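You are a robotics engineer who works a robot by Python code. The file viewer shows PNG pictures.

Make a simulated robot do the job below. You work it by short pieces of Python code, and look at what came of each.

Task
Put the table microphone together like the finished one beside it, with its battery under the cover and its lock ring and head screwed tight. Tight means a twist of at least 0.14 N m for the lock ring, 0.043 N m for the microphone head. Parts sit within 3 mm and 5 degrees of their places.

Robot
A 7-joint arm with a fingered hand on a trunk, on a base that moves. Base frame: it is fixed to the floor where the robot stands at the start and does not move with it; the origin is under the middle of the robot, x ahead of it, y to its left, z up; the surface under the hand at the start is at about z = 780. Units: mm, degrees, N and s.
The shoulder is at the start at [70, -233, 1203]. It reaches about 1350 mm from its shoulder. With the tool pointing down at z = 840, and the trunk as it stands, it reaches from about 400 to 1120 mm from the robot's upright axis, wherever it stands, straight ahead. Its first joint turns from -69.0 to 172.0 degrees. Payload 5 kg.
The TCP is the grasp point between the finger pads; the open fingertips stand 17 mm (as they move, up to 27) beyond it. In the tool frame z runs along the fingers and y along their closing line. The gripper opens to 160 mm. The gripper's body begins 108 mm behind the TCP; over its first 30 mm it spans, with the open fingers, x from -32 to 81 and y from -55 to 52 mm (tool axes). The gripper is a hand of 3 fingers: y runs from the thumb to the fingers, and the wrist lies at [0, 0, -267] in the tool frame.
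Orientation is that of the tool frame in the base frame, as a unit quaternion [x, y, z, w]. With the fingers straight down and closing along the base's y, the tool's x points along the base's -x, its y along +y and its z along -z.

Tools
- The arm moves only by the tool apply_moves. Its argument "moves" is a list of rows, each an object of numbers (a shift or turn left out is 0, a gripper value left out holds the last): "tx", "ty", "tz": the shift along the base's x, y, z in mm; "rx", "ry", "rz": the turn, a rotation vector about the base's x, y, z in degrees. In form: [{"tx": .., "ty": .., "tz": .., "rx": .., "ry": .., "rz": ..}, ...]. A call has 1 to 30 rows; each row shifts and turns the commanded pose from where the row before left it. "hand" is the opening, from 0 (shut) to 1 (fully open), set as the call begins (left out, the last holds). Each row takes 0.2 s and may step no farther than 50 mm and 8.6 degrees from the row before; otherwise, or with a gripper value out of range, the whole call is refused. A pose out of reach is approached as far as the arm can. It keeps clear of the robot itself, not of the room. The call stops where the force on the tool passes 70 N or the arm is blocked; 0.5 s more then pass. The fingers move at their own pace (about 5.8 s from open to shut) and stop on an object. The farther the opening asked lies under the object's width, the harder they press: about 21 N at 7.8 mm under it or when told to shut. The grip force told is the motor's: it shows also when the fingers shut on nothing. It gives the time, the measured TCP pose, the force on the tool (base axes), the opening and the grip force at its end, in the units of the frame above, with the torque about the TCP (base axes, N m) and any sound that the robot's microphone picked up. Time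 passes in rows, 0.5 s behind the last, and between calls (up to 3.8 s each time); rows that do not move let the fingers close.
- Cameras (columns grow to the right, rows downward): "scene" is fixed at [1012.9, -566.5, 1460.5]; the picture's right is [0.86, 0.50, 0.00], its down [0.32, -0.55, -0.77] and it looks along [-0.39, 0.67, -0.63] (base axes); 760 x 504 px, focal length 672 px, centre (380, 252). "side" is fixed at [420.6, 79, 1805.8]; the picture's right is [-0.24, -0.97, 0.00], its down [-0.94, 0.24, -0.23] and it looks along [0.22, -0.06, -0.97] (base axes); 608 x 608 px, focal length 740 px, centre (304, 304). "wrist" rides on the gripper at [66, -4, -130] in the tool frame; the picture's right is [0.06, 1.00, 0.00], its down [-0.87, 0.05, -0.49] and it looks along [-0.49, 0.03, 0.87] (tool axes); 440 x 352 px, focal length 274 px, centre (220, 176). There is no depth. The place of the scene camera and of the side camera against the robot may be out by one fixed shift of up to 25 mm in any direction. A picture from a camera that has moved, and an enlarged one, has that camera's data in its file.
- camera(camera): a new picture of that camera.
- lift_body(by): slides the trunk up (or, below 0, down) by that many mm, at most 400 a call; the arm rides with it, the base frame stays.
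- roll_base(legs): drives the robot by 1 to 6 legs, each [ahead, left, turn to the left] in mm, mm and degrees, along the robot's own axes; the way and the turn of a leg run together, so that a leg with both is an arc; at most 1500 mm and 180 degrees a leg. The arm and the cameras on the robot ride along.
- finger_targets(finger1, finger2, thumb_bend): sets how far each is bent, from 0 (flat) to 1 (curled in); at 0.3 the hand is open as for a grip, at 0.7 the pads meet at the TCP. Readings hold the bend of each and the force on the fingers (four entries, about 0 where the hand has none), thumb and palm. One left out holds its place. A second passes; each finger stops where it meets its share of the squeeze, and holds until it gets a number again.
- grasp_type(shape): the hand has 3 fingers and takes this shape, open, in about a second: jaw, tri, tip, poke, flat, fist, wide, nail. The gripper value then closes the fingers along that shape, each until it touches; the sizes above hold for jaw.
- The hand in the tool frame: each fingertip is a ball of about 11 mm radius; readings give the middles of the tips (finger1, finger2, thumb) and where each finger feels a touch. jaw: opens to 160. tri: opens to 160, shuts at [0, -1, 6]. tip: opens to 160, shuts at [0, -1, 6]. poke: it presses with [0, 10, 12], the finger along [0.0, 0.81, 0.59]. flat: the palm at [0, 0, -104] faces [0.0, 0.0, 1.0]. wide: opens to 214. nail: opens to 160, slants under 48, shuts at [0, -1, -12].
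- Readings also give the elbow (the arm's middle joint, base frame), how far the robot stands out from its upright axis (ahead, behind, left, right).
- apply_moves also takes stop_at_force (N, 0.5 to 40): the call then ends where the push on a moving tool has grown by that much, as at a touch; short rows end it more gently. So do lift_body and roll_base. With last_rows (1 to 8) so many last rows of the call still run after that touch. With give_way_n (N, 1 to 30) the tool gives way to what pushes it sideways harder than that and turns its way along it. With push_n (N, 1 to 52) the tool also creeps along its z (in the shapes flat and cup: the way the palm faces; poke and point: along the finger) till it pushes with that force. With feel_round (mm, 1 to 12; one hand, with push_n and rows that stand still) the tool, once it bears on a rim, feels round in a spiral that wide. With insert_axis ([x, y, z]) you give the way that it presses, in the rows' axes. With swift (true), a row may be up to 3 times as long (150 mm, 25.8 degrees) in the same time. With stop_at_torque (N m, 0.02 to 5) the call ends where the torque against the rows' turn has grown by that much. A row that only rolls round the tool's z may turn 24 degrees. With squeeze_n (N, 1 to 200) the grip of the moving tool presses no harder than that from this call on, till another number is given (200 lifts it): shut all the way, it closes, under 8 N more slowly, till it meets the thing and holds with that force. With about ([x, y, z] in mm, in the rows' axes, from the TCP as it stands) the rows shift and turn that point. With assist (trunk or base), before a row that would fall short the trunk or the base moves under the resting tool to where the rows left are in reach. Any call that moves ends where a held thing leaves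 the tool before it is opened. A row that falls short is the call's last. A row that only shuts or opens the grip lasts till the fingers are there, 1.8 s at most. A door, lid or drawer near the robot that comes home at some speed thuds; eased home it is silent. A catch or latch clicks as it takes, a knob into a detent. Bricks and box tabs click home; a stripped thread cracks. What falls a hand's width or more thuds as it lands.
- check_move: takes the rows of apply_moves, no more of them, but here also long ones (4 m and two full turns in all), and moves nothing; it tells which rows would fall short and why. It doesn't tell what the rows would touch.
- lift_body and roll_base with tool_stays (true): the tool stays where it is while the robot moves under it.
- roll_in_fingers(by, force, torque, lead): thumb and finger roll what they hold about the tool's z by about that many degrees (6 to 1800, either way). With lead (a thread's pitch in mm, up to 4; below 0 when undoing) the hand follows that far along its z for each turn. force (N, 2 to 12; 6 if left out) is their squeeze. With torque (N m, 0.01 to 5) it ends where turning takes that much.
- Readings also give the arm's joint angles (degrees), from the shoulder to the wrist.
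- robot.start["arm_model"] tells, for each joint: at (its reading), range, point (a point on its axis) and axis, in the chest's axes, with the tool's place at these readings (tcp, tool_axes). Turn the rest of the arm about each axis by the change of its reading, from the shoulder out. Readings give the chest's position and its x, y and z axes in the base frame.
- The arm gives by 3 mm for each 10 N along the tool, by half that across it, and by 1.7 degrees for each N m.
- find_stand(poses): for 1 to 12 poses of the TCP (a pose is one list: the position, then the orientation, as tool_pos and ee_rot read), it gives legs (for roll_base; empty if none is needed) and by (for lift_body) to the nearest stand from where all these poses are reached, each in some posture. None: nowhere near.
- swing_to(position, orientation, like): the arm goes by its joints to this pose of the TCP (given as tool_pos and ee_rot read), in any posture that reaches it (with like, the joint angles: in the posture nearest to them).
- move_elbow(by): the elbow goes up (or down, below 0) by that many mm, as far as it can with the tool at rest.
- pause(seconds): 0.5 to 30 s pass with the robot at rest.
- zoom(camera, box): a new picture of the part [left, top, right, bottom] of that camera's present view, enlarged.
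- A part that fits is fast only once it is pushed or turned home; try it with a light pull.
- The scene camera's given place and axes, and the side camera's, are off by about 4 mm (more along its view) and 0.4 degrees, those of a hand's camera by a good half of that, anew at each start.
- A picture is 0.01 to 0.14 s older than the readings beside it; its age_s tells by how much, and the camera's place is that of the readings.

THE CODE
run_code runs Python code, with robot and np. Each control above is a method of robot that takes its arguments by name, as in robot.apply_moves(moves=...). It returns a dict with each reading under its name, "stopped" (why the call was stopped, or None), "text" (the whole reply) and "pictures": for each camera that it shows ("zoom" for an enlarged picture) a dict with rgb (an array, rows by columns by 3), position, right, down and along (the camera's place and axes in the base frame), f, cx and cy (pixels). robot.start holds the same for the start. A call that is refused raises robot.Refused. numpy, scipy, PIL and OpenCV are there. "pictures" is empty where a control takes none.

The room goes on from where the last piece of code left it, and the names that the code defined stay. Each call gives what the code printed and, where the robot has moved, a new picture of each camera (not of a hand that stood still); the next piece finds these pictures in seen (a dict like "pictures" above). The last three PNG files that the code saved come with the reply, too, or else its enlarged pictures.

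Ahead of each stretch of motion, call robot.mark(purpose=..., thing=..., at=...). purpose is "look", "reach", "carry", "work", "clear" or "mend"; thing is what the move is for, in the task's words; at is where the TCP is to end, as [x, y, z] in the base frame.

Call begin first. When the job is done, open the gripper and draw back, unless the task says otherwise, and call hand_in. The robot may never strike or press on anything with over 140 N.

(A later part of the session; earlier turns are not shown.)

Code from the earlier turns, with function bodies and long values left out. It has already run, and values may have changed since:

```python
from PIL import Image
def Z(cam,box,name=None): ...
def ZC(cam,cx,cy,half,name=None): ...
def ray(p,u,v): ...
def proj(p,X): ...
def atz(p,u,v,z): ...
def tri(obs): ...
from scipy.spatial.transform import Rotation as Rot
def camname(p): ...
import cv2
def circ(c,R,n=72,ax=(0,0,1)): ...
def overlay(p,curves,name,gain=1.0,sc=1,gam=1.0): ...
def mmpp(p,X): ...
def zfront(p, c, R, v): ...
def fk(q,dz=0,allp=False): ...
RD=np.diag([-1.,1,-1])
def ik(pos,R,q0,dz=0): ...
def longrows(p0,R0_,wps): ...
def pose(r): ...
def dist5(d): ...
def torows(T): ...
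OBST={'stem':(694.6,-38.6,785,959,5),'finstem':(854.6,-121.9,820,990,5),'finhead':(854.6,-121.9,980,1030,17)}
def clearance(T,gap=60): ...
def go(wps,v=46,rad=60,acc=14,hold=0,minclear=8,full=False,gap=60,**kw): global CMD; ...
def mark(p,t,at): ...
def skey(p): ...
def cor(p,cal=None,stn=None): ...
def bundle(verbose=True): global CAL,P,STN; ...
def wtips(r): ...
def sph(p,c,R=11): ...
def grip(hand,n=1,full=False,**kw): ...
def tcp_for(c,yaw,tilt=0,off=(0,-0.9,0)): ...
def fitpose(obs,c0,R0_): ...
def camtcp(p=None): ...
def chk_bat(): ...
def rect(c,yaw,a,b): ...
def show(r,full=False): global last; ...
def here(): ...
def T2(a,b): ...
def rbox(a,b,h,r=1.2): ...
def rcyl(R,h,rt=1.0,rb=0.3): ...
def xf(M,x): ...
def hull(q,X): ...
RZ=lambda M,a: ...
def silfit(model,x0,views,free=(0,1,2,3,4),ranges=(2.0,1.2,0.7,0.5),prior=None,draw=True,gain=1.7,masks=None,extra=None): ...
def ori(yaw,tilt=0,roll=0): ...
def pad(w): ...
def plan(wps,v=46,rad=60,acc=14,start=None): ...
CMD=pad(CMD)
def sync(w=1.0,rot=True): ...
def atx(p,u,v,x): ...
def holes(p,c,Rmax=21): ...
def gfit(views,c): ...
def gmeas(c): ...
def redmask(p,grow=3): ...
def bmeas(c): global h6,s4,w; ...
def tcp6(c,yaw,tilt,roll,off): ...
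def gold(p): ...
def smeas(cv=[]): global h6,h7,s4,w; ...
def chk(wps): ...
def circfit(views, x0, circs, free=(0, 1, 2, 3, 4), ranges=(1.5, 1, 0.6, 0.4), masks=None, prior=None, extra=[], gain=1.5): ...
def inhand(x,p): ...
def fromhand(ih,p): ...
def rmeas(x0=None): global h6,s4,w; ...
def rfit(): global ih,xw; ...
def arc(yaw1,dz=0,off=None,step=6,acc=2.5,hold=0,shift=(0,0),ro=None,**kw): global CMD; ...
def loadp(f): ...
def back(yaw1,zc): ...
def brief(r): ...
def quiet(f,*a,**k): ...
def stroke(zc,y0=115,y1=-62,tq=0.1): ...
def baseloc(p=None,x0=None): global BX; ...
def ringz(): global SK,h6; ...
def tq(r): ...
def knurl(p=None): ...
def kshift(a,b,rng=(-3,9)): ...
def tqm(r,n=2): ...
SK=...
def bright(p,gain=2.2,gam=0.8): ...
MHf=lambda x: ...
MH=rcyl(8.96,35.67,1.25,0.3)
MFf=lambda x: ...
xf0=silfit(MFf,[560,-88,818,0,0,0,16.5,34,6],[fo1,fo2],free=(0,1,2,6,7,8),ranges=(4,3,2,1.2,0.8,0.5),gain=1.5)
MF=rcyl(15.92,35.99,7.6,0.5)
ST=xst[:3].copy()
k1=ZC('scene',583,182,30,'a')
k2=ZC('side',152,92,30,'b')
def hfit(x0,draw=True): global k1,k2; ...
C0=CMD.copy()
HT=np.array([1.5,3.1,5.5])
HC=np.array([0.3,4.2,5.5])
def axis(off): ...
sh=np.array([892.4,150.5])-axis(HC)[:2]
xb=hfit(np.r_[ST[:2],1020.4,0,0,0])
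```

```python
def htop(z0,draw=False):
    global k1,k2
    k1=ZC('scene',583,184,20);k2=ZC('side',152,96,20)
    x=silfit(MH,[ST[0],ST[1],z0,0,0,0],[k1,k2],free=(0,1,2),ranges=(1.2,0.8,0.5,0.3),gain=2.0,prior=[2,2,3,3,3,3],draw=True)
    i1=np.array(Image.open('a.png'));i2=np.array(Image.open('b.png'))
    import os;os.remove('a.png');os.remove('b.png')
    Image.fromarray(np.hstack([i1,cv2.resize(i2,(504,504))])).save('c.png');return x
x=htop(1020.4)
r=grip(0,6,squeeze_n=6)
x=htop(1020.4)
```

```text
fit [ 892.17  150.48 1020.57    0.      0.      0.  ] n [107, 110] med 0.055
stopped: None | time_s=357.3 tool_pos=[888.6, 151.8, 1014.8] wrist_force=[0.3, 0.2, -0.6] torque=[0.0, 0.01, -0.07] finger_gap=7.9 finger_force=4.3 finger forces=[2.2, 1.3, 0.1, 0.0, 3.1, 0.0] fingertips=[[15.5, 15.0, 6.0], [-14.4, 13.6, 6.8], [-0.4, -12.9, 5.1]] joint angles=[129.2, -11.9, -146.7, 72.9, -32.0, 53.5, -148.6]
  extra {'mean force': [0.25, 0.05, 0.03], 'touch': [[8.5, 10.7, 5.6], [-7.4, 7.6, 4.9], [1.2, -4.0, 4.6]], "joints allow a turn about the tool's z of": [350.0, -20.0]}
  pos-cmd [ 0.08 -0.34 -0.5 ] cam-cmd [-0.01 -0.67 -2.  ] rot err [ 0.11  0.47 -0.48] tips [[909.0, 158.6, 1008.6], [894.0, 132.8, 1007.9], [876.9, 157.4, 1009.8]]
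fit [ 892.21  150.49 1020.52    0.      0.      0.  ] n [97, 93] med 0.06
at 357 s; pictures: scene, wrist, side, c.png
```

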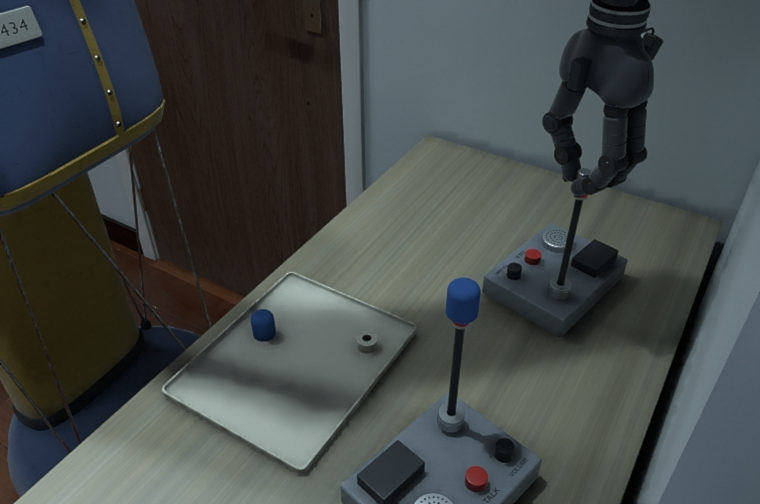

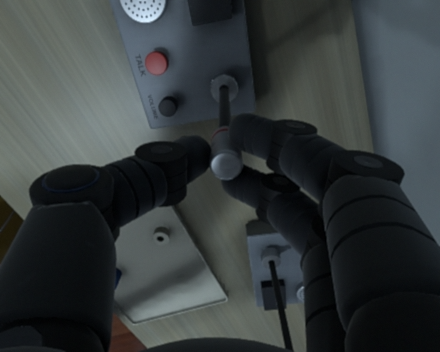

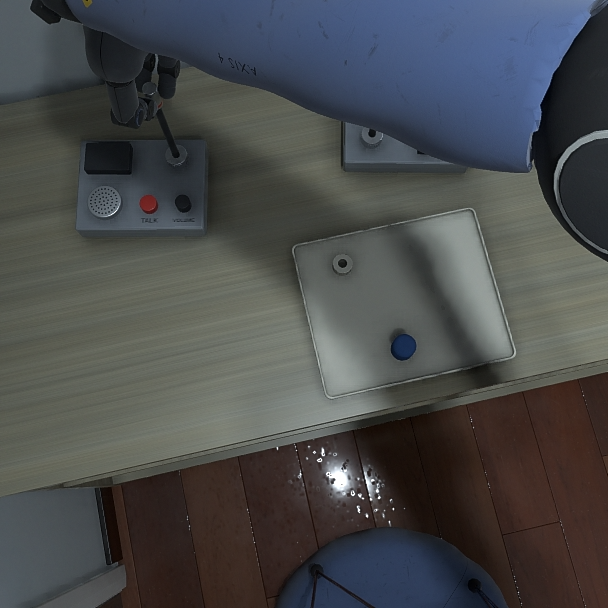

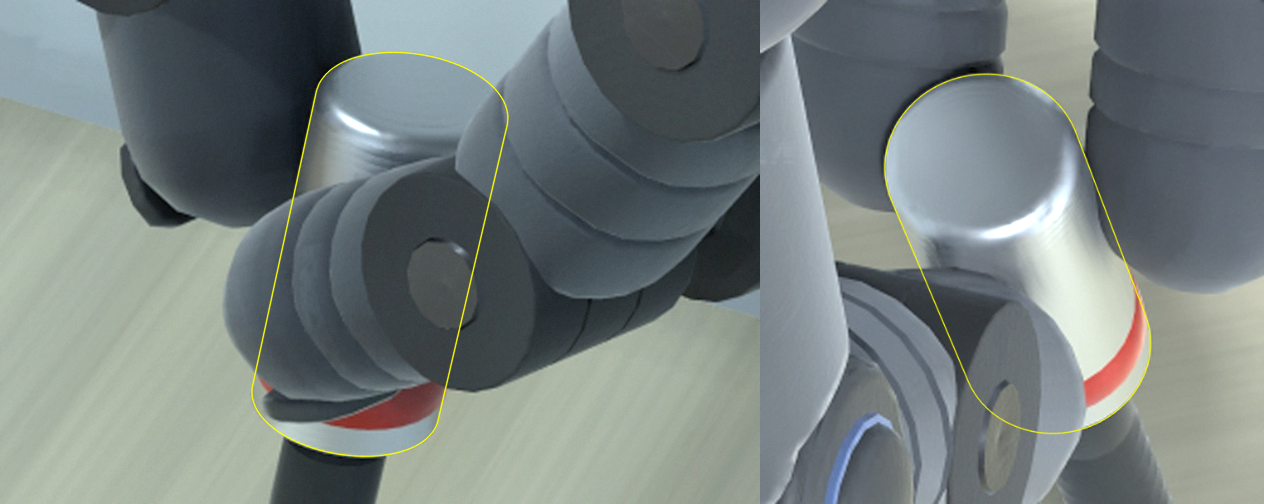

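```python
HC=np.array([0.8,4.5,5.5])
r=arc(-100,dz=-1.2,off=HC,step=15,acc=5,hold=2,stop_at_torque=0.05)
x=htop(1019.6)
```

```text
stopped: None | time_s=363.2 tool_pos=[889.3, 150.2, 1013.5] wrist_force=[-2.2, -0.1, 0.0] torque=[0.01, -0.03, -0.02] finger_gap=7.1 finger_force=6.0 finger forces=[3.2, 2.5, 0.0, 0.0, 5.4, 0.0] fingertips=[[14.7, 13.7, 5.5], [-15.3, 11.8, 6.9], [0.3, -15.1, 4.5]] joint angles=[115.8, -4.1, -118.8, 63.8, -74.2, 36.7, 167.0]
  extra {'mean force': [-2.54, -0.03, 0.9], 'touch': [[8.6, 9.0, 6.4], [-8.2, 8.0, 5.6], [-0.4, -5.3, 4.0]], "joints allow a turn about the tool's z of": [10.0, -360.0]}
  pos-cmd [ 0.98 -0.6  -0.6 ] cam-cmd [ 0.99  0.74 -1.36] rot err [ 0.07  0.81 -0.46] tips [[905.4, 162.2, 1007.8], [898.0, 133.0, 1006.5], [874.4, 153.2, 1009.2]]
fit [ 892.44  150.48 1019.55    0.      0.      0.  ] n [116, 58] med 0.063
at 363 s; pictures: scene, wrist, side, c.png
```

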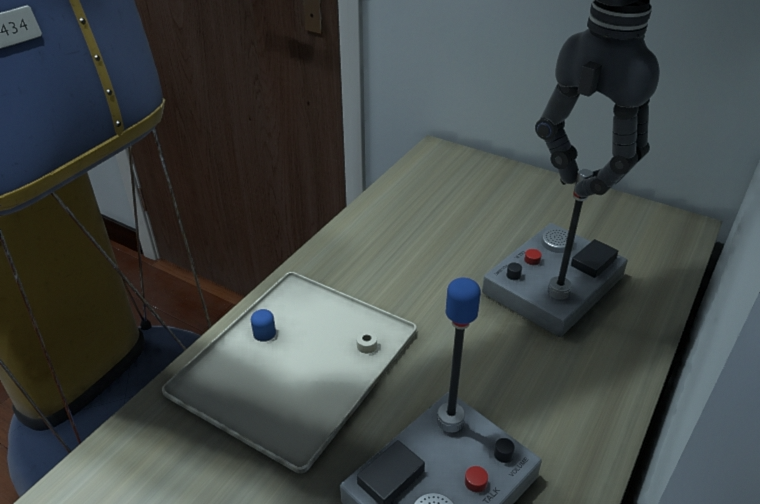

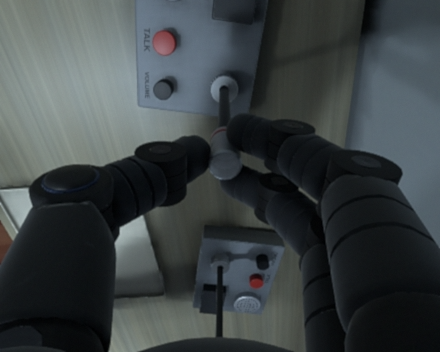

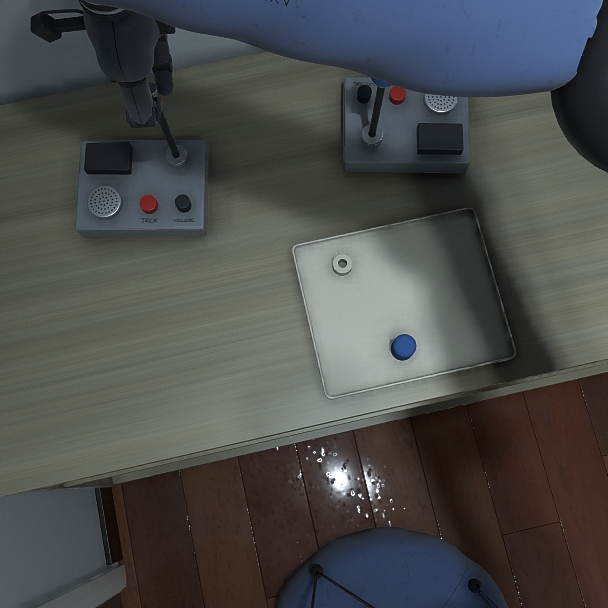

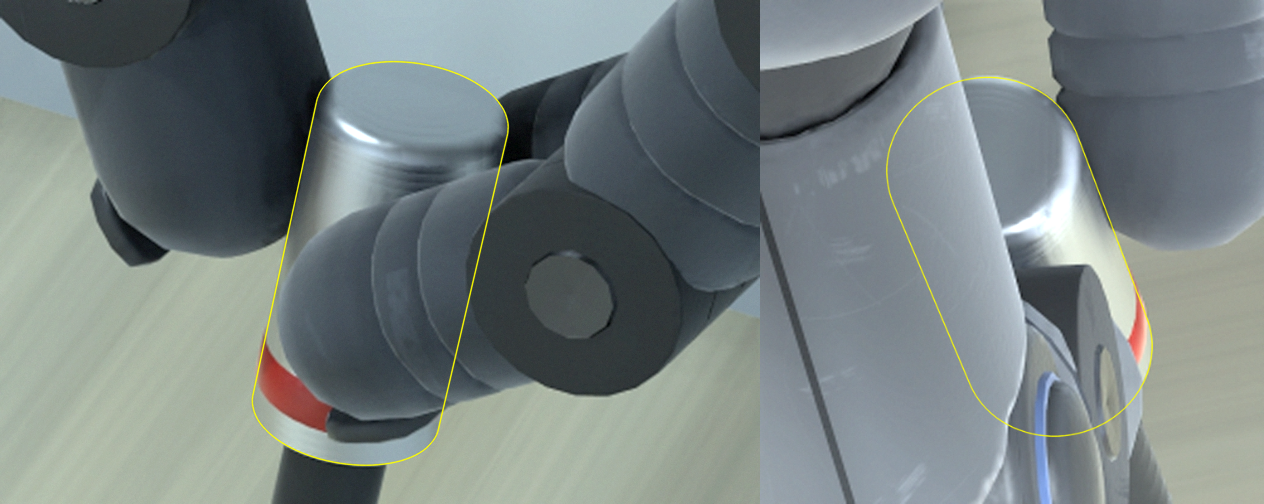

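```python
r=quiet(grip,20/160,1)
r=quiet(arc,243,dz=0,off=HC,step=20,acc=6,shift=(-0.1,0.1))
r=quiet(grip,0,6,squeeze_n=6);print(r['fingertips'],r.get('touch'))
r=arc(-100,dz=-1.0,off=(0.8,4.2,5.5),step=15,acc=5,hold=2,shift=(-0.5,0),stop_at_torque=0.05)
x=htop(1018.6)
```

```text
None None F [0.3, -0.9, -0.2] T [0.01, 0.01, -0.02] ff [0.1, 0.0, 0.1, 0.1, 0.1, 0.0] pos-cmd [ 1.28 -0.4  -1.  ] tipz [np.float64(1006.2), np.float64(1006.7), np.float64(1009.2)]
    None None F [-0.1, 1.3, -1.2] T [-0.01, 0.0, 0.0] ff [0.0, 0.1, 0.0, 0.0, 0.0, 0.1] pos-cmd [ 0.08  0.26 -1.1 ] tipz [np.float64(1006.2), np.float64(1006.4), np.float64(1009.0)]
    None None F [-0.5, 0.4, -0.9] T [0.0, 0.01, -0.01] ff [2.8, 1.6, 0.1, 0.0, 4.7, 0.0] pos-cmd [ 1.28  0.26 -1.6 ] tipz [np.float64(1005.4), np.float64(1006.1), np.float64(1007.9)]
[[15.2, 13.4, 7.0], [-14.5, 13.9, 6.2], [0.1, -14.5, 4.8]] [[7.7, 9.0, 7.1], [-7.0, 10.8, 6.3], [0.6, -3.8, 4.5]]
stopped: None | time_s=377.2 tool_pos=[888.2, 150.9, 1012.7] wrist_force=[-3.2, 1.4, -0.6] torque=[-0.01, 0.0, -0.02] finger_gap=5.5 finger_force=6.0 finger forces=[3.6, 2.3, 0.1, 0.0, 6.1, 0.0] fingertips=[[14.6, 13.3, 6.1], [-14.5, 13.9, 6.2], [0.1, -14.5, 4.8]] joint angles=[115.3, -4.0, -118.1, 63.6, -74.9, 36.0, 166.6]
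  extra {'mean force': [-2.81, 0.5, 0.44], 'touch': [[7.9, 9.9, 7.0], [-7.9, 9.7, 6.5], [0.1, -3.5, 5.3]], "joints allow a turn about the tool's z of": [10.0, -360.0]}
  pos-cmd [ 0.45 -0.09 -0.4 ] cam-cmd [ 0.59  0.03 -0.68] rot err [-0.03  0.57 -0.55] tips [[903.9, 162.8, 1006.4], [899.1, 134.1, 1006.4], [873.9, 153.7, 1008.0]]
fit [ 892.7   150.34 1018.63    0.      0.      0.  ] n [118, 63] med 0.063
at 377 s; pictures: scene, wrist, side, c.png
```

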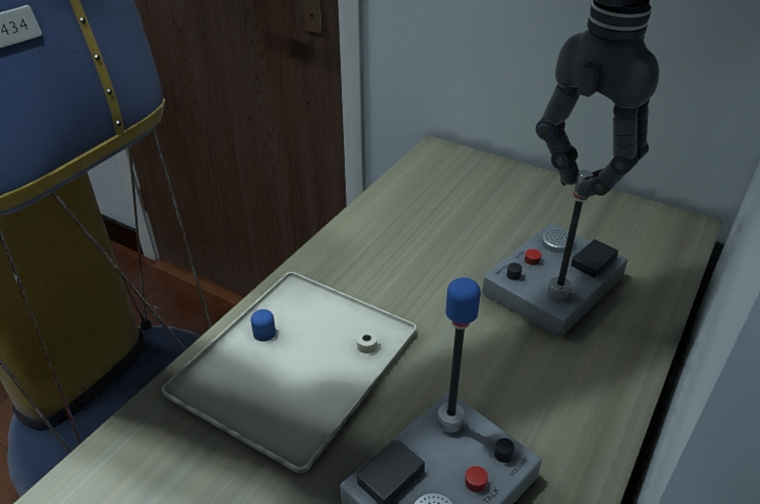

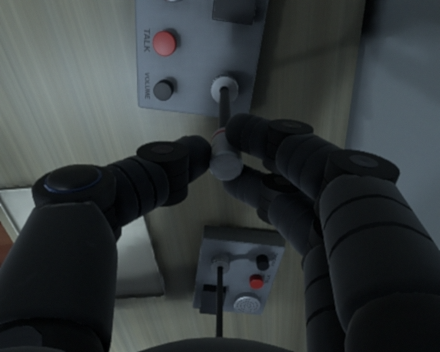

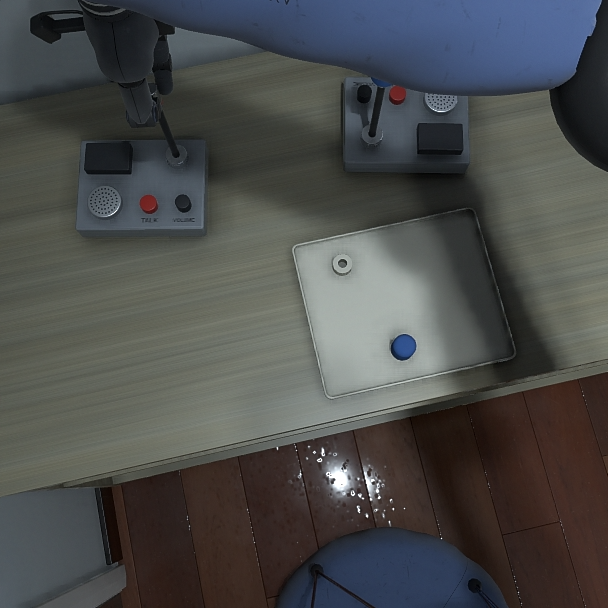

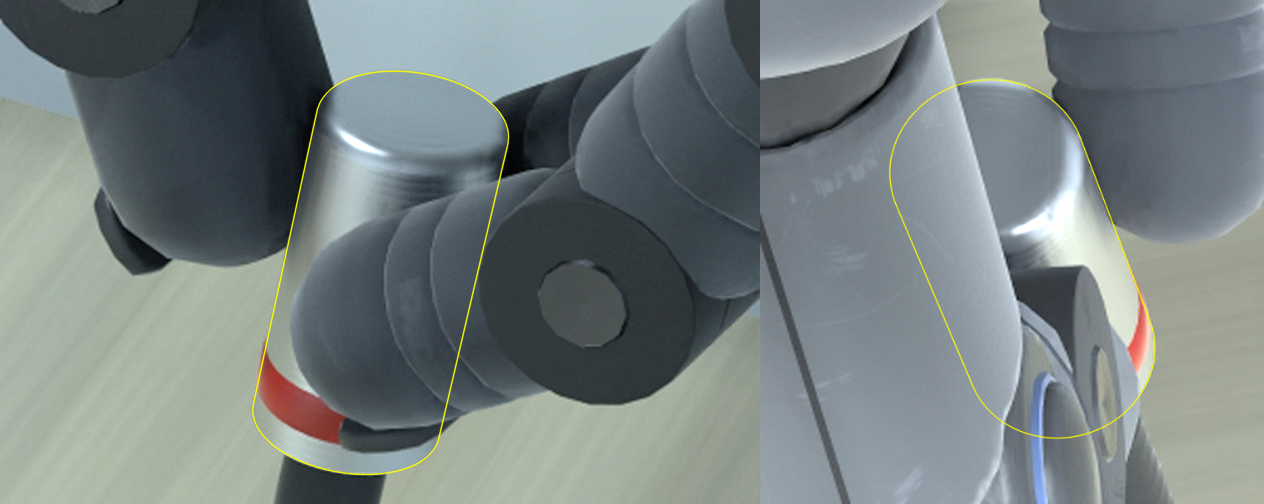

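```python
r=quiet(grip,20/160,1)
r=quiet(arc,243,dz=0,off=HC,step=20,acc=6,shift=(0.3,0.0))
tz0=[tq(r)]
r=quiet(grip,0,6,squeeze_n=6);print(r['fingertips'],r.get('touch'));tz0.append(tq(r))
r=arc(25,dz=-0.6,off=(0.6,4.5,5.5),step=8.4,acc=4,hold=1,stop_at_torque=0.04)
x=htop(1018.1);print(tz0,tq(r))
```

```text
None None F [0.3, -0.3, -0.1] T [-0.01, 0.03, -0.01] ff [0.0, 0.1, 0.1, 0.0, 0.1, 0.0] pos-cmd [ 0.25  0.01 -0.2 ] tipz [np.float64(1006.7), np.float64(1006.0), np.float64(1008.2)]
    None None F [-0.3, 0.1, -0.4] T [-0.04, 0.0, 0.0] ff [0.0, 0.0, 0.0, 0.1, 0.1, 0.0] pos-cmd [ 0.25 -0.22 -0.1 ] tipz [np.float64(1006.8), np.float64(1005.9), np.float64(1008.2)]
    None None F [0.5, -1.1, -0.1] T [-0.04, 0.01, -0.01] ff [2.3, 3.3, 0.1, 0.0, 4.1, 0.1] pos-cmd [ 0.35 -0.42 -0.5 ] tipz [np.float64(1005.8), np.float64(1005.6), np.float64(1007.5)]
[[14.9, 12.9, 6.6], [-14.3, 13.9, 7.0], [0.0, -14.5, 5.2]] [[8.0, 8.4, 6.3], [-7.6, 10.2, 6.8], [0.3, -5.1, 5.1]]
stopped: None | time_s=391.2 tool_pos=[894.5, 146.3, 1011.8] wrist_force=[-3.5, -1.7, 0.2] torque=[0.0, 0.02, 0.0] finger_gap=4.6 finger_force=5.6 finger forces=[5.2, 2.7, 0.0, 0.0, 4.8, 0.0] fingertips=[[14.9, 12.9, 6.6], [-14.0, 12.9, 7.1], [0.8, -15.4, 5.2]] joint angles=[115.8, -4.2, -119.3, 63.5, -73.9, 36.1, 42.0]
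  extra {'touch': [[8.3, 8.3, 6.3], [-7.9, 8.3, 7.4], [0.6, -4.6, 4.8]], "joints allow a turn about the tool's z of": [130.0, -240.0]}
  pos-cmd [-0.48 -0.69 -0.7 ] cam-cmd [ 0.13 -0.07 -0.27] rot err [-0.22 -0.05 -0.87] tips [[875.6, 152.0, 1005.2], [902.0, 163.8, 1004.6], [900.1, 131.9, 1006.7]]
fit [ 892.97  150.44 1017.95    0.      0.      0.  ] n [78, 90] med 0.064
[np.float64(0.00014452208140961886), np.float64(-0.006774570700281859)] -0.01813670364148981
at 391 s; pictures: scene, wrist, side, c.png
```

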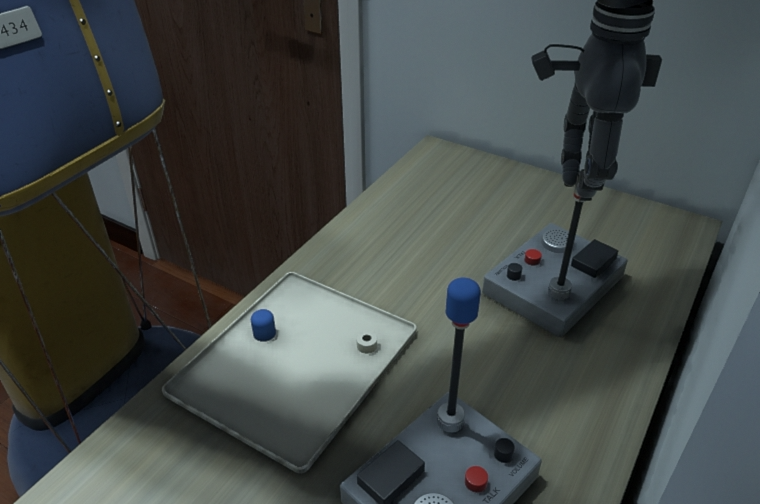

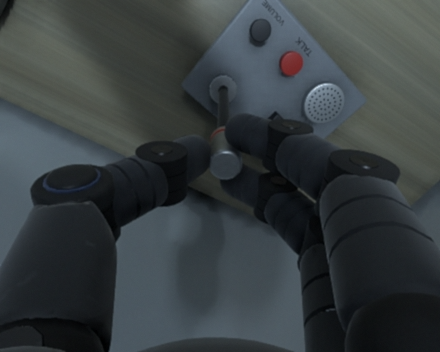

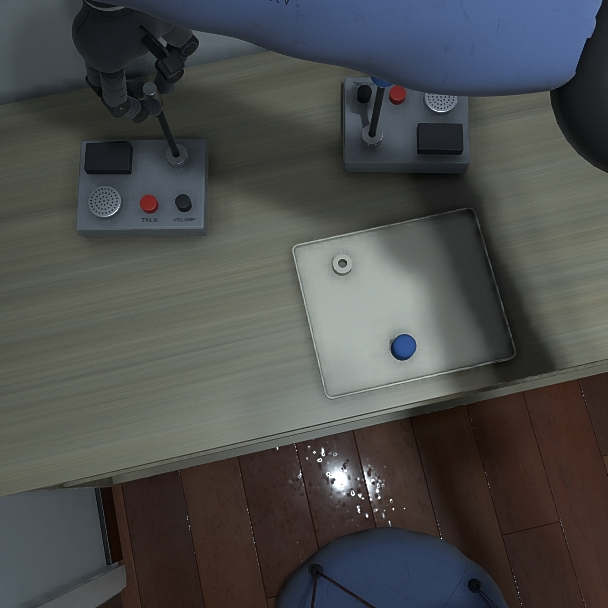

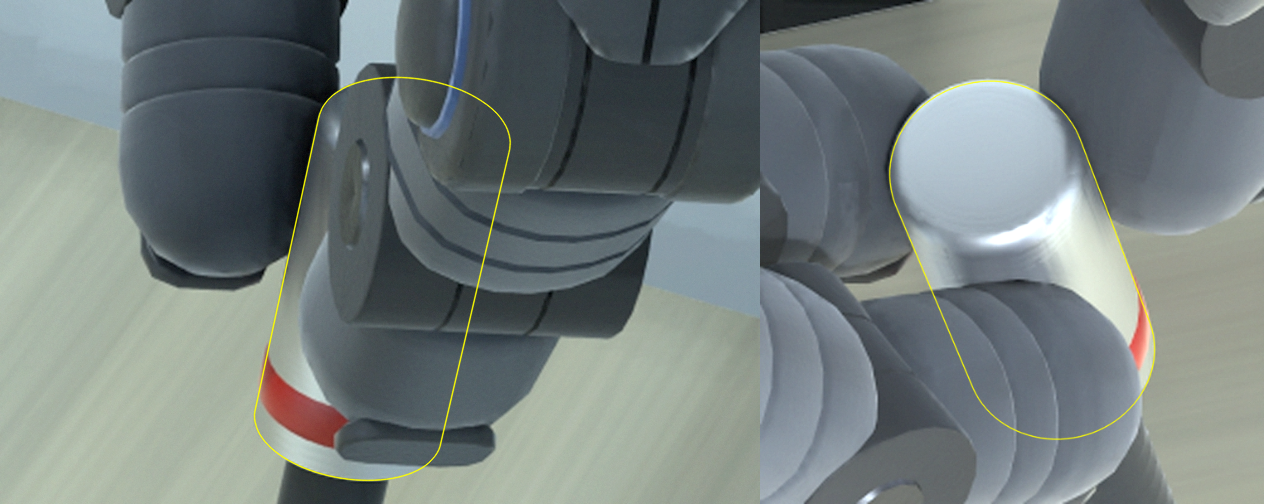

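```python
def arc2(yaw1,dz,off,step,pre=(0,0),hold=1,**kw):
    # like arc, with the sideways correction made in the first three rows
    global CMD
    c0=axis(np.array(off));n=int(np.ceil(abs(yaw1-CMD[3])/step));f=np.linspace(0,1,n+1)
    T=np.array([tcp6(c0+[0,0,t*dz]+min(1,i/min(3,n))*np.r_[pre,0],CMD[3]+t*(yaw1-CMD[3]),*CMD[4:],off) for i,t in enumerate(f)])
    r=robot.apply_moves(moves=torows(T)+[{'tx':0}]*hold,**kw);CMD=T[-1].copy()
    if r['stopped'] or 'out of reach' in r['text']:
        a=Rot.from_matrix(pose(r)[1]@RD.T).as_euler('ZXY',degrees=True)[0]+0.55;a=T[:,3].mean()+(a-T[:,3].mean()+180)%360-180
        t=(a-T[0,3])/(T[-1,3]-T[0,3]);CMD=np.array([np.interp(t,f,T[:,j]) for j in range(6)]);print('stopped at yaw',a)
    show(r);return r
r=arc2(-100,-0.3,(0.6,4.3,5.5),6,pre=(-0.8,-0.35),stop_at_torque=0.04)
x=htop(1017.7);print(tq(r))
```

```text
stopped at yaw -94.96448960055594
stopped: stopped in row 21: the torque grew by the amount asked; the commanded pose is now the measured one | time_s=395.9 tool_pos=[889.7, 151.1, 1012.5] wrist_force=[0.5, 2.2, 0.2] torque=[-0.02, -0.04, 0.03] finger_gap=4.7 finger_force=6.4 finger forces=[5.8, 5.0, 0.0, 0.0, 4.5, 0.0] fingertips=[[14.6, 11.5, 5.5], [-14.7, 14.9, 6.8], [0.1, -12.6, 4.7]] joint angles=[115.6, -4.0, -118.4, 64.0, -74.4, 36.2, 161.8]
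  extra {'touch': [[8.0, 7.9, 4.7], [-8.5, 10.3, 6.5], [-0.5, -4.2, 4.0]], "joints allow a turn about the tool's z of": [10.0, -360.0]}
  pos-cmd [2.22 1.04 0.29] cam-cmd [ 1.08  1.53 -0.31] rot err [ 0.03  0.65 -0.55] tips [[902.5, 164.5, 1006.9], [903.0, 135.0, 1005.5], [877.1, 152.4, 1007.9]]
fit [ 892.7   150.03 1017.74    0.      0.      0.  ] n [111, 59] med 0.06
0.02408422772455091
at 396 s; pictures: scene, wrist, side, c.png
```

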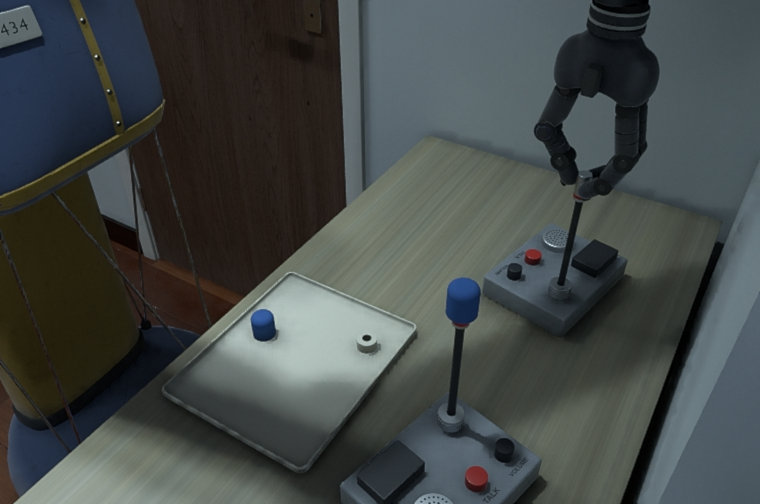

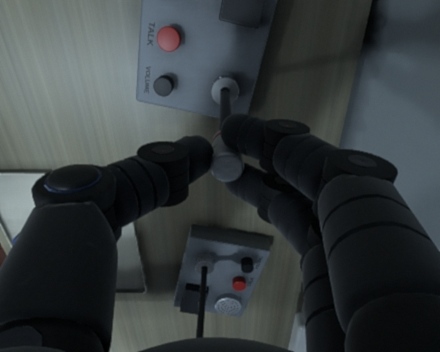

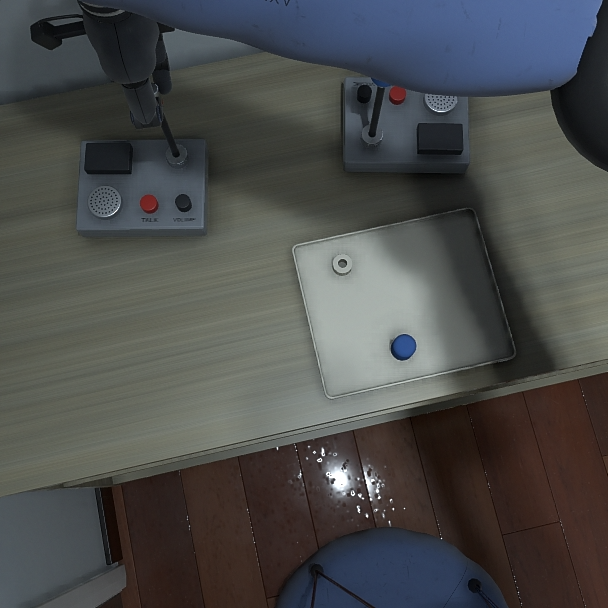

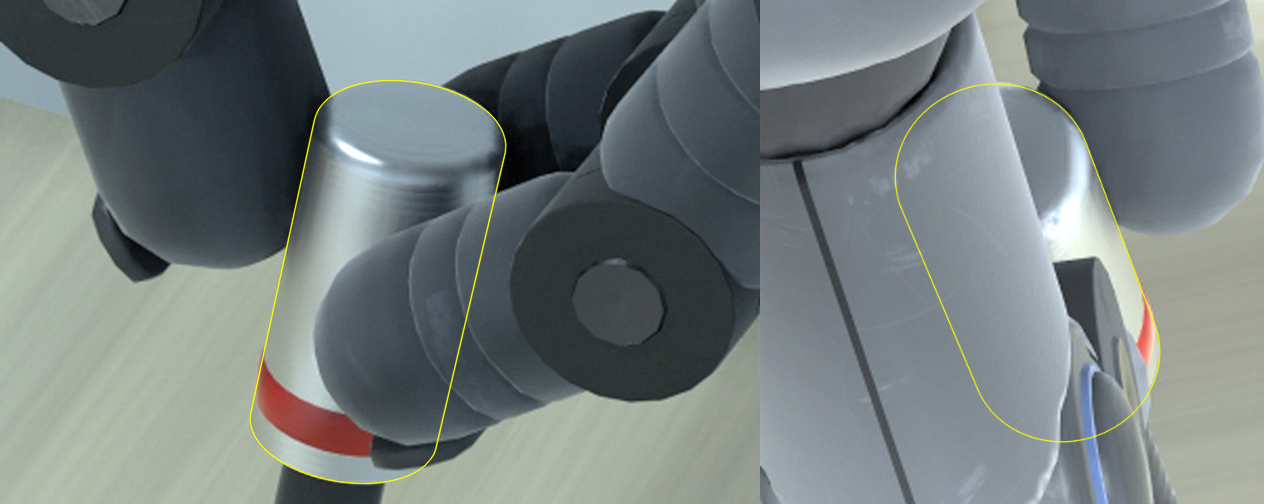

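```python
rc=robot.camera(camera='wrist');print([k for k in rc if k!='pictures'],rc['text'][:300])
SK[:2]=x[:2]
rs=[robot.pause(seconds=0.5) for i in range(5)]
print([round(tq(a),3) for a in rs],np.mean([tq(a) for a in rs]),np.mean([a['wrist_force'] for a in rs],0),np.mean([a['torque'] for a in rs],0))
print(rs[-1]['text'])
```

```text
['stopped', 'text', 'taken'] taken
[np.float64(0.024), np.float64(-0.007), np.float64(0.054), np.float64(0.055), np.float64(0.032)] 0.031688788844490764 [-0.04  2.12 -0.04] [-0.01 -0.01  0.04]
time_s: 398.5
tool_pos: [889.7, 151.1, 1012.5]
ee_rot: [0.738, 0.674, -0.004, -0.003]
wrist_force: [0.0, 2.8, 0.4]
mean force: [0.01, 2.51, 0.06]
torque: [0.02, -0.02, 0.04]
finger_gap: 4.7
finger_force: 6.0
shape: jaw
bend: [0.7, 0.67, 0.69]
finger forces: [5.9, 5.0, 0.0, 0.0, 4.6, 0.1]
fingertips: [[14.6, 11.5, 5.5], [-14.7, 14.9, 6.8], [0.1, -12.6, 4.7]]
touch: [[7.8, 8.4, 5.0], [-9.3, 10.7, 7.0], [-1.1, -3.2, 4.1]]
joint angles: [115.6, -4.0, -118.4, 63.9, -74.4, 36.2, 161.7]
elbow: [581.3, -161.0, 1431.3]
trunk travel left (down, up): [-597.0, 343.0]
robot x, y, heading: [0.1, -0.9, -0.2]
stands out: [956.0, 280.0, 280.0, 308.0]
chest position: [7.4, -0.0, 1205.5]
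chest axes: [[1.0, 0.0, -0.0054], [0.0, 1.0, 0.0007], [0.0054, -0.0007, 1.0]]
at 398 s; pictures: scene, wrist, side
```

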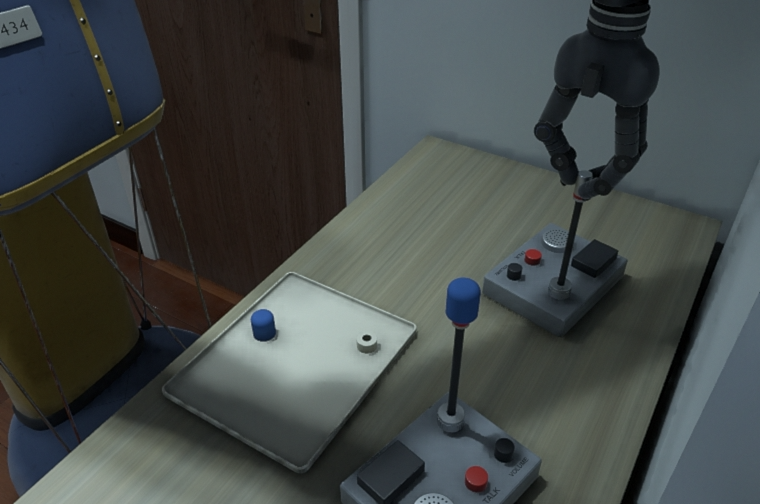

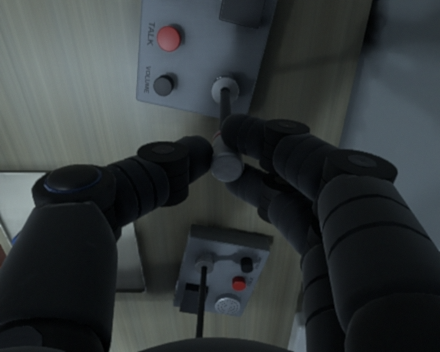

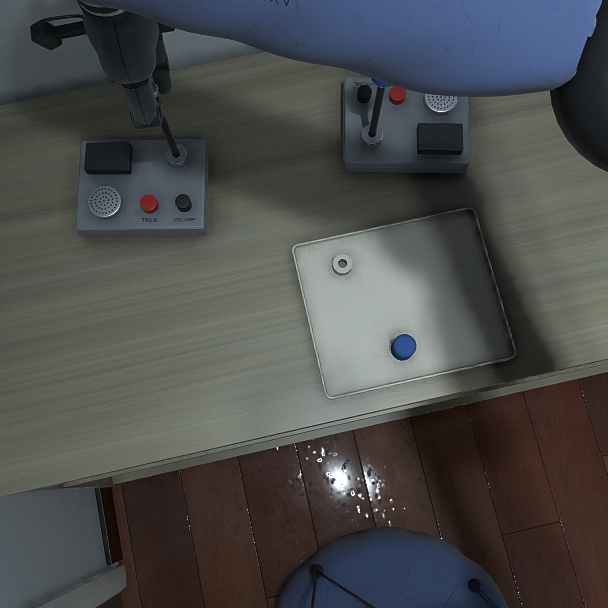

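```python
sync(1.0,False)
r=arc2(CMD[3]-8,0,(0.0,4.6,5.5),2.0,pre=(0,0.3),hold=1)
rs=[r]+[robot.pause(seconds=0.5) for i in range(4)]
print([round(float(tq(a)),3) for a in rs],np.mean([tq(a) for a in rs]),np.mean([a['wrist_force'] for a in rs],0),np.mean([a['torque'] for a in rs],0),[a.get('heard') for a in rs])
x=htop(1017.7)
```

```text
stopped: None | time_s=399.5 tool_pos=[887.8, 151.8, 1013.4] wrist_force=[1.4, 1.9, 0.6] torque=[0.01, 0.0, 0.12] finger_gap=4.7 finger_force=5.6 finger forces=[6.3, 5.4, 0.1, 0.0, 4.5, 0.0] fingertips=[[14.6, 11.5, 5.5], [-14.7, 14.9, 6.8], [-0.3, -12.5, 3.7]] joint angles=[114.8, -3.9, -116.8, 63.4, -76.2, 34.8, 168.8]
  extra {'touch': [[7.5, 7.0, 5.3], [-8.6, 10.4, 6.5], [-0.6, -3.8, 4.0]], "joints allow a turn about the tool's z of": [0.0, -360.0]}
  pos-cmd [-1.38 -0.48  1.25] cam-cmd [-1.01  0.56  0.39] rot err [-0.09  0.66 -0.27] tips [[902.3, 163.4, 1007.7], [898.9, 134.1, 1006.5], [875.5, 154.4, 1009.8]]
[0.108, 0.091, 0.089, 0.119, 0.12] 0.10546327007039573 [0.36 2.04 0.2 ] [ 0.01 -0.02  0.12] [None, None, None, None, None]
fit [ 892.69  150.03 1017.77    0.      0.      0.  ] n [113, 74] med 0.076
at 402 s; pictures: scene, wrist, side, c.png
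```

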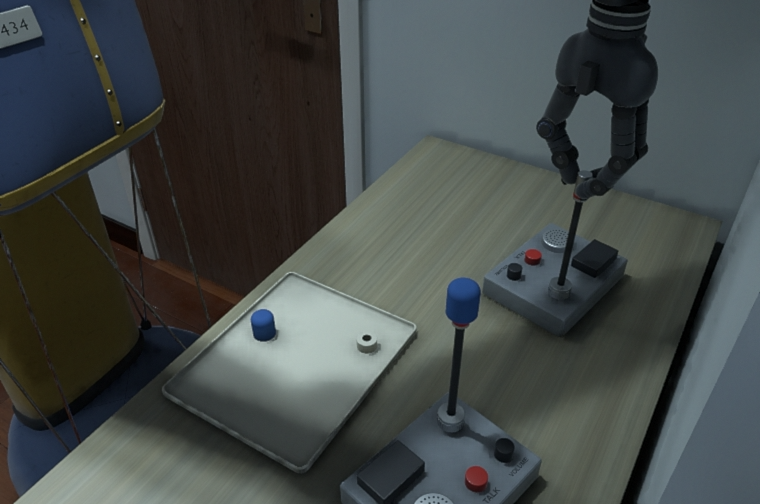

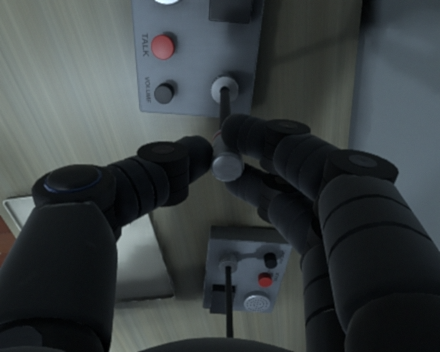

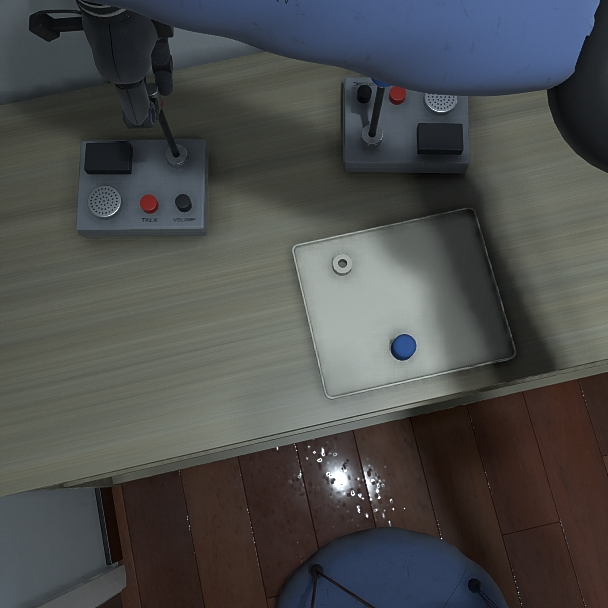

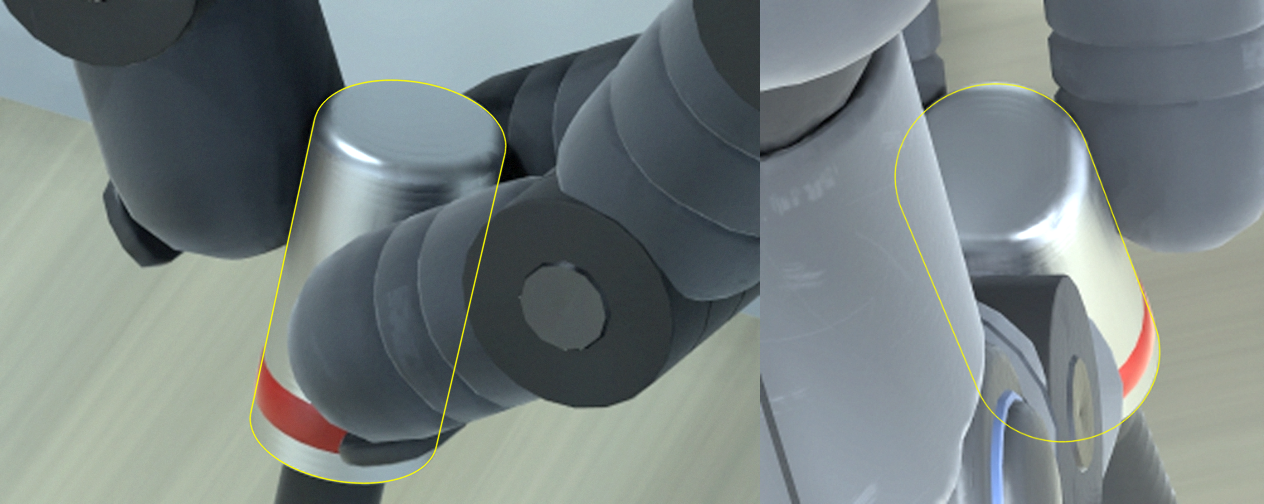

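```python
HTOP=x[:3].copy()
OBST['stem']=(HTOP[0],HTOP[1],820,1018,9)
FOFF=(0.2,3.2,5.5)
g=tcp6([xf0[0],xf0[1],xf0[2]-14.5],-20,0,0,FOFF)
mark('clear','microphone head',CMD+[0,0,50,0,0,0])
r=quiet(grip,20/160,1)
mark('reach','foam cap',g)
w1=CMD+[0,0,62,8,0,0];w1b=np.r_[w1[:3]+[-70,-50,0],-75,0,0];w2=g+[0,0,85,0,0,0]
r=go([w1,w1b,w2,g+[0,0,14,0,0,0]],v=44,rad=35,acc=9,gap=42,minclear=-30,hand=42/160)
k3=ZC('wrist',222,150,60,'c')
xw=silfit(MF,xf0[:6],[k3],free=(0,1),ranges=(2,1.2,0.8),gain=1.5,draw=False)
print('foam in tool',pose(last)[1].T@(xw[:3]-camtcp()), 'by fixed',ori(*CMD[3:]).T@(xf0[:3]-here()))
x=htop(1017.7)
```

```text
None None F [0.1, 0.2, -0.1] T [0.0, 0.0, -0.02] ff [0.0, 0.1, 0.0, 0.1, 0.0, 0.0] pos-cmd [-0.38 -0.98 -0.05] tipz [np.float64(1005.6), np.float64(1005.8), np.float64(1007.5)]
rows 19 clear {'finstem': 167.4, 'finhead': 151.6, 'stem': -9.0}
stopped: None | time_s=407.1 tool_pos=[555.9, -92.5, 823.4] wrist_force=[-0.2, 0.5, 0.2] torque=[0.01, -0.01, 0.01] finger_gap=42.2 finger_force=0.0 finger forces=[0.0, 0.0, 0.0, 0.1, 0.0, 0.0] fingertips=[[14.6, 32.2, 6.7], [-15.3, 31.3, 6.9], [-0.5, -33.0, 4.7]] joint angles=[117.2, 24.7, -127.3, 130.2, -56.3, 4.0, 119.0]
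  extra {"joints allow a turn about the tool's z of": [50.0, -290.0]}
  pos-cmd [-2.77 -0.65 -1.46] cam-cmd [-1.09 -1.1  -0.72] rot err [-0.43  0.19 -0.51] tips [[553.5, -57.3, 816.4], [581.2, -68.6, 816.2], [544.8, -123.6, 819.0]]
fit [559.29 -88.86 819.86   0.     0.     0.  ] n [154] med 0.193
foam in tool [-0.17  4.47  4.24] by fixed [-1.31  4.68  3.91]
fit [ 892.82  150.25 1017.76    0.      0.      0.  ] n [130, 121] med 0.047
at 407 s; pictures: scene, wrist, side, c.png
```

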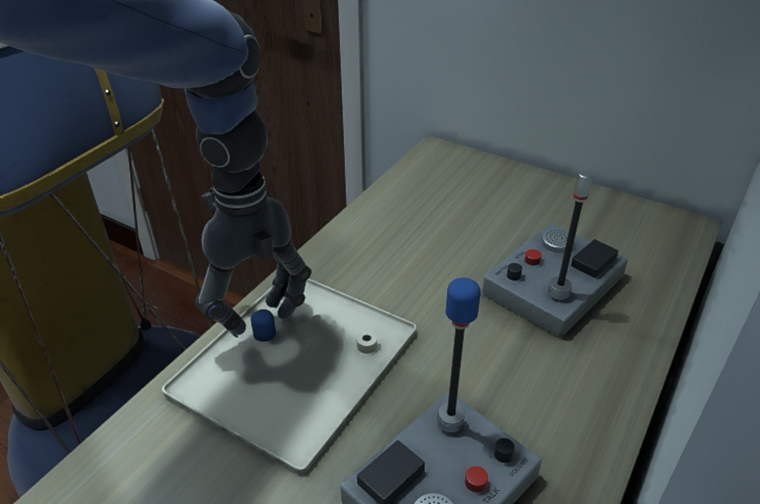

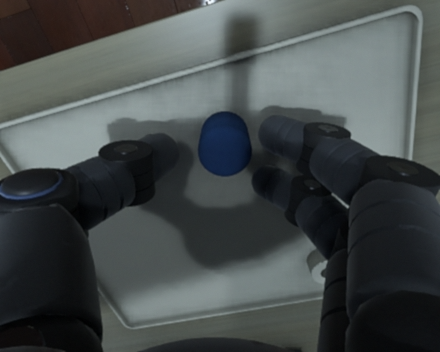

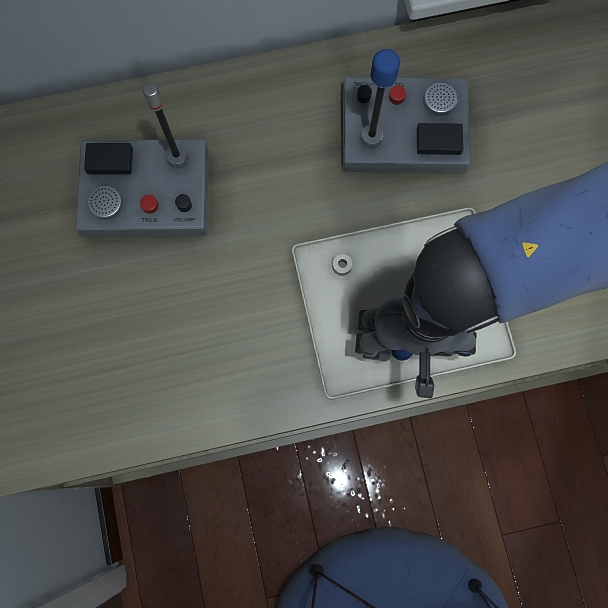

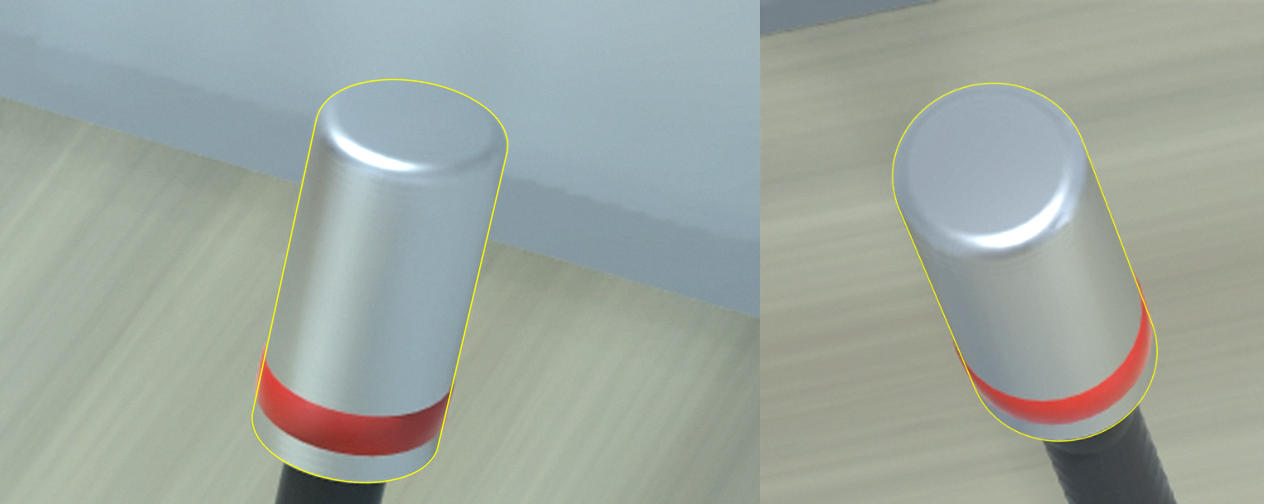

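```python
HTOP=x[:3].copy()
g2=g+[0.8,0.7,0.5,0,0,0]
r=quiet(go,[g2],v=6,acc=3,hand=35/160)
r=grip(0,3,squeeze_n=14)
k1=ZC('scene',263,322,36);k3=ZC('wrist',222,150,60)
Image.fromarray(np.hstack([bright(k1,1.5),cv2.resize(bright(k3,1.5),(630,504))])).save('c.png')
```

```text
None None F [0.1, 0.1, 0.4] T [-0.01, -0.02, 0.01] ff [0.0, 0.0, 0.1, 0.1, 0.0, 0.0] pos-cmd [-1.67 -1.25  0.34] tipz [np.float64(805.7), np.float64(805.8), np.float64(807.2)]
stopped: None | time_s=409.8 tool_pos=[558.2, -91.5, 813.0] wrist_force=[0.6, -0.3, 0.7] torque=[-0.01, 0.0, -0.01] finger_gap=24.1 finger_force=11.4 finger forces=[4.1, 4.5, 0.0, 0.0, 9.1, 0.0] fingertips=[[14.7, 22.2, 5.4], [-15.5, 20.9, 6.4], [0.0, -23.0, 4.0]] joint angles=[115.9, 24.4, -127.6, 129.6, -56.1, 2.8, 118.6]
  extra {'mean force': [0.01, 0.07, 0.07], 'touch': [[10.3, 14.4, 5.4], [-10.7, 14.0, 5.5], [1.0, -13.1, 3.9]], "joints allow a turn about the tool's z of": [50.0, -290.0]}
  pos-cmd [-1.27 -0.35  1.64] cam-cmd [-0.79  0.1   0.38] rot err [-0.43  0.19 -0.51] tips [[552.2, -65.6, 807.4], [580.0, -77.4, 806.4], [550.1, -113.1, 809.2]]
at 410 s; pictures: scene, wrist, side, c.png
```

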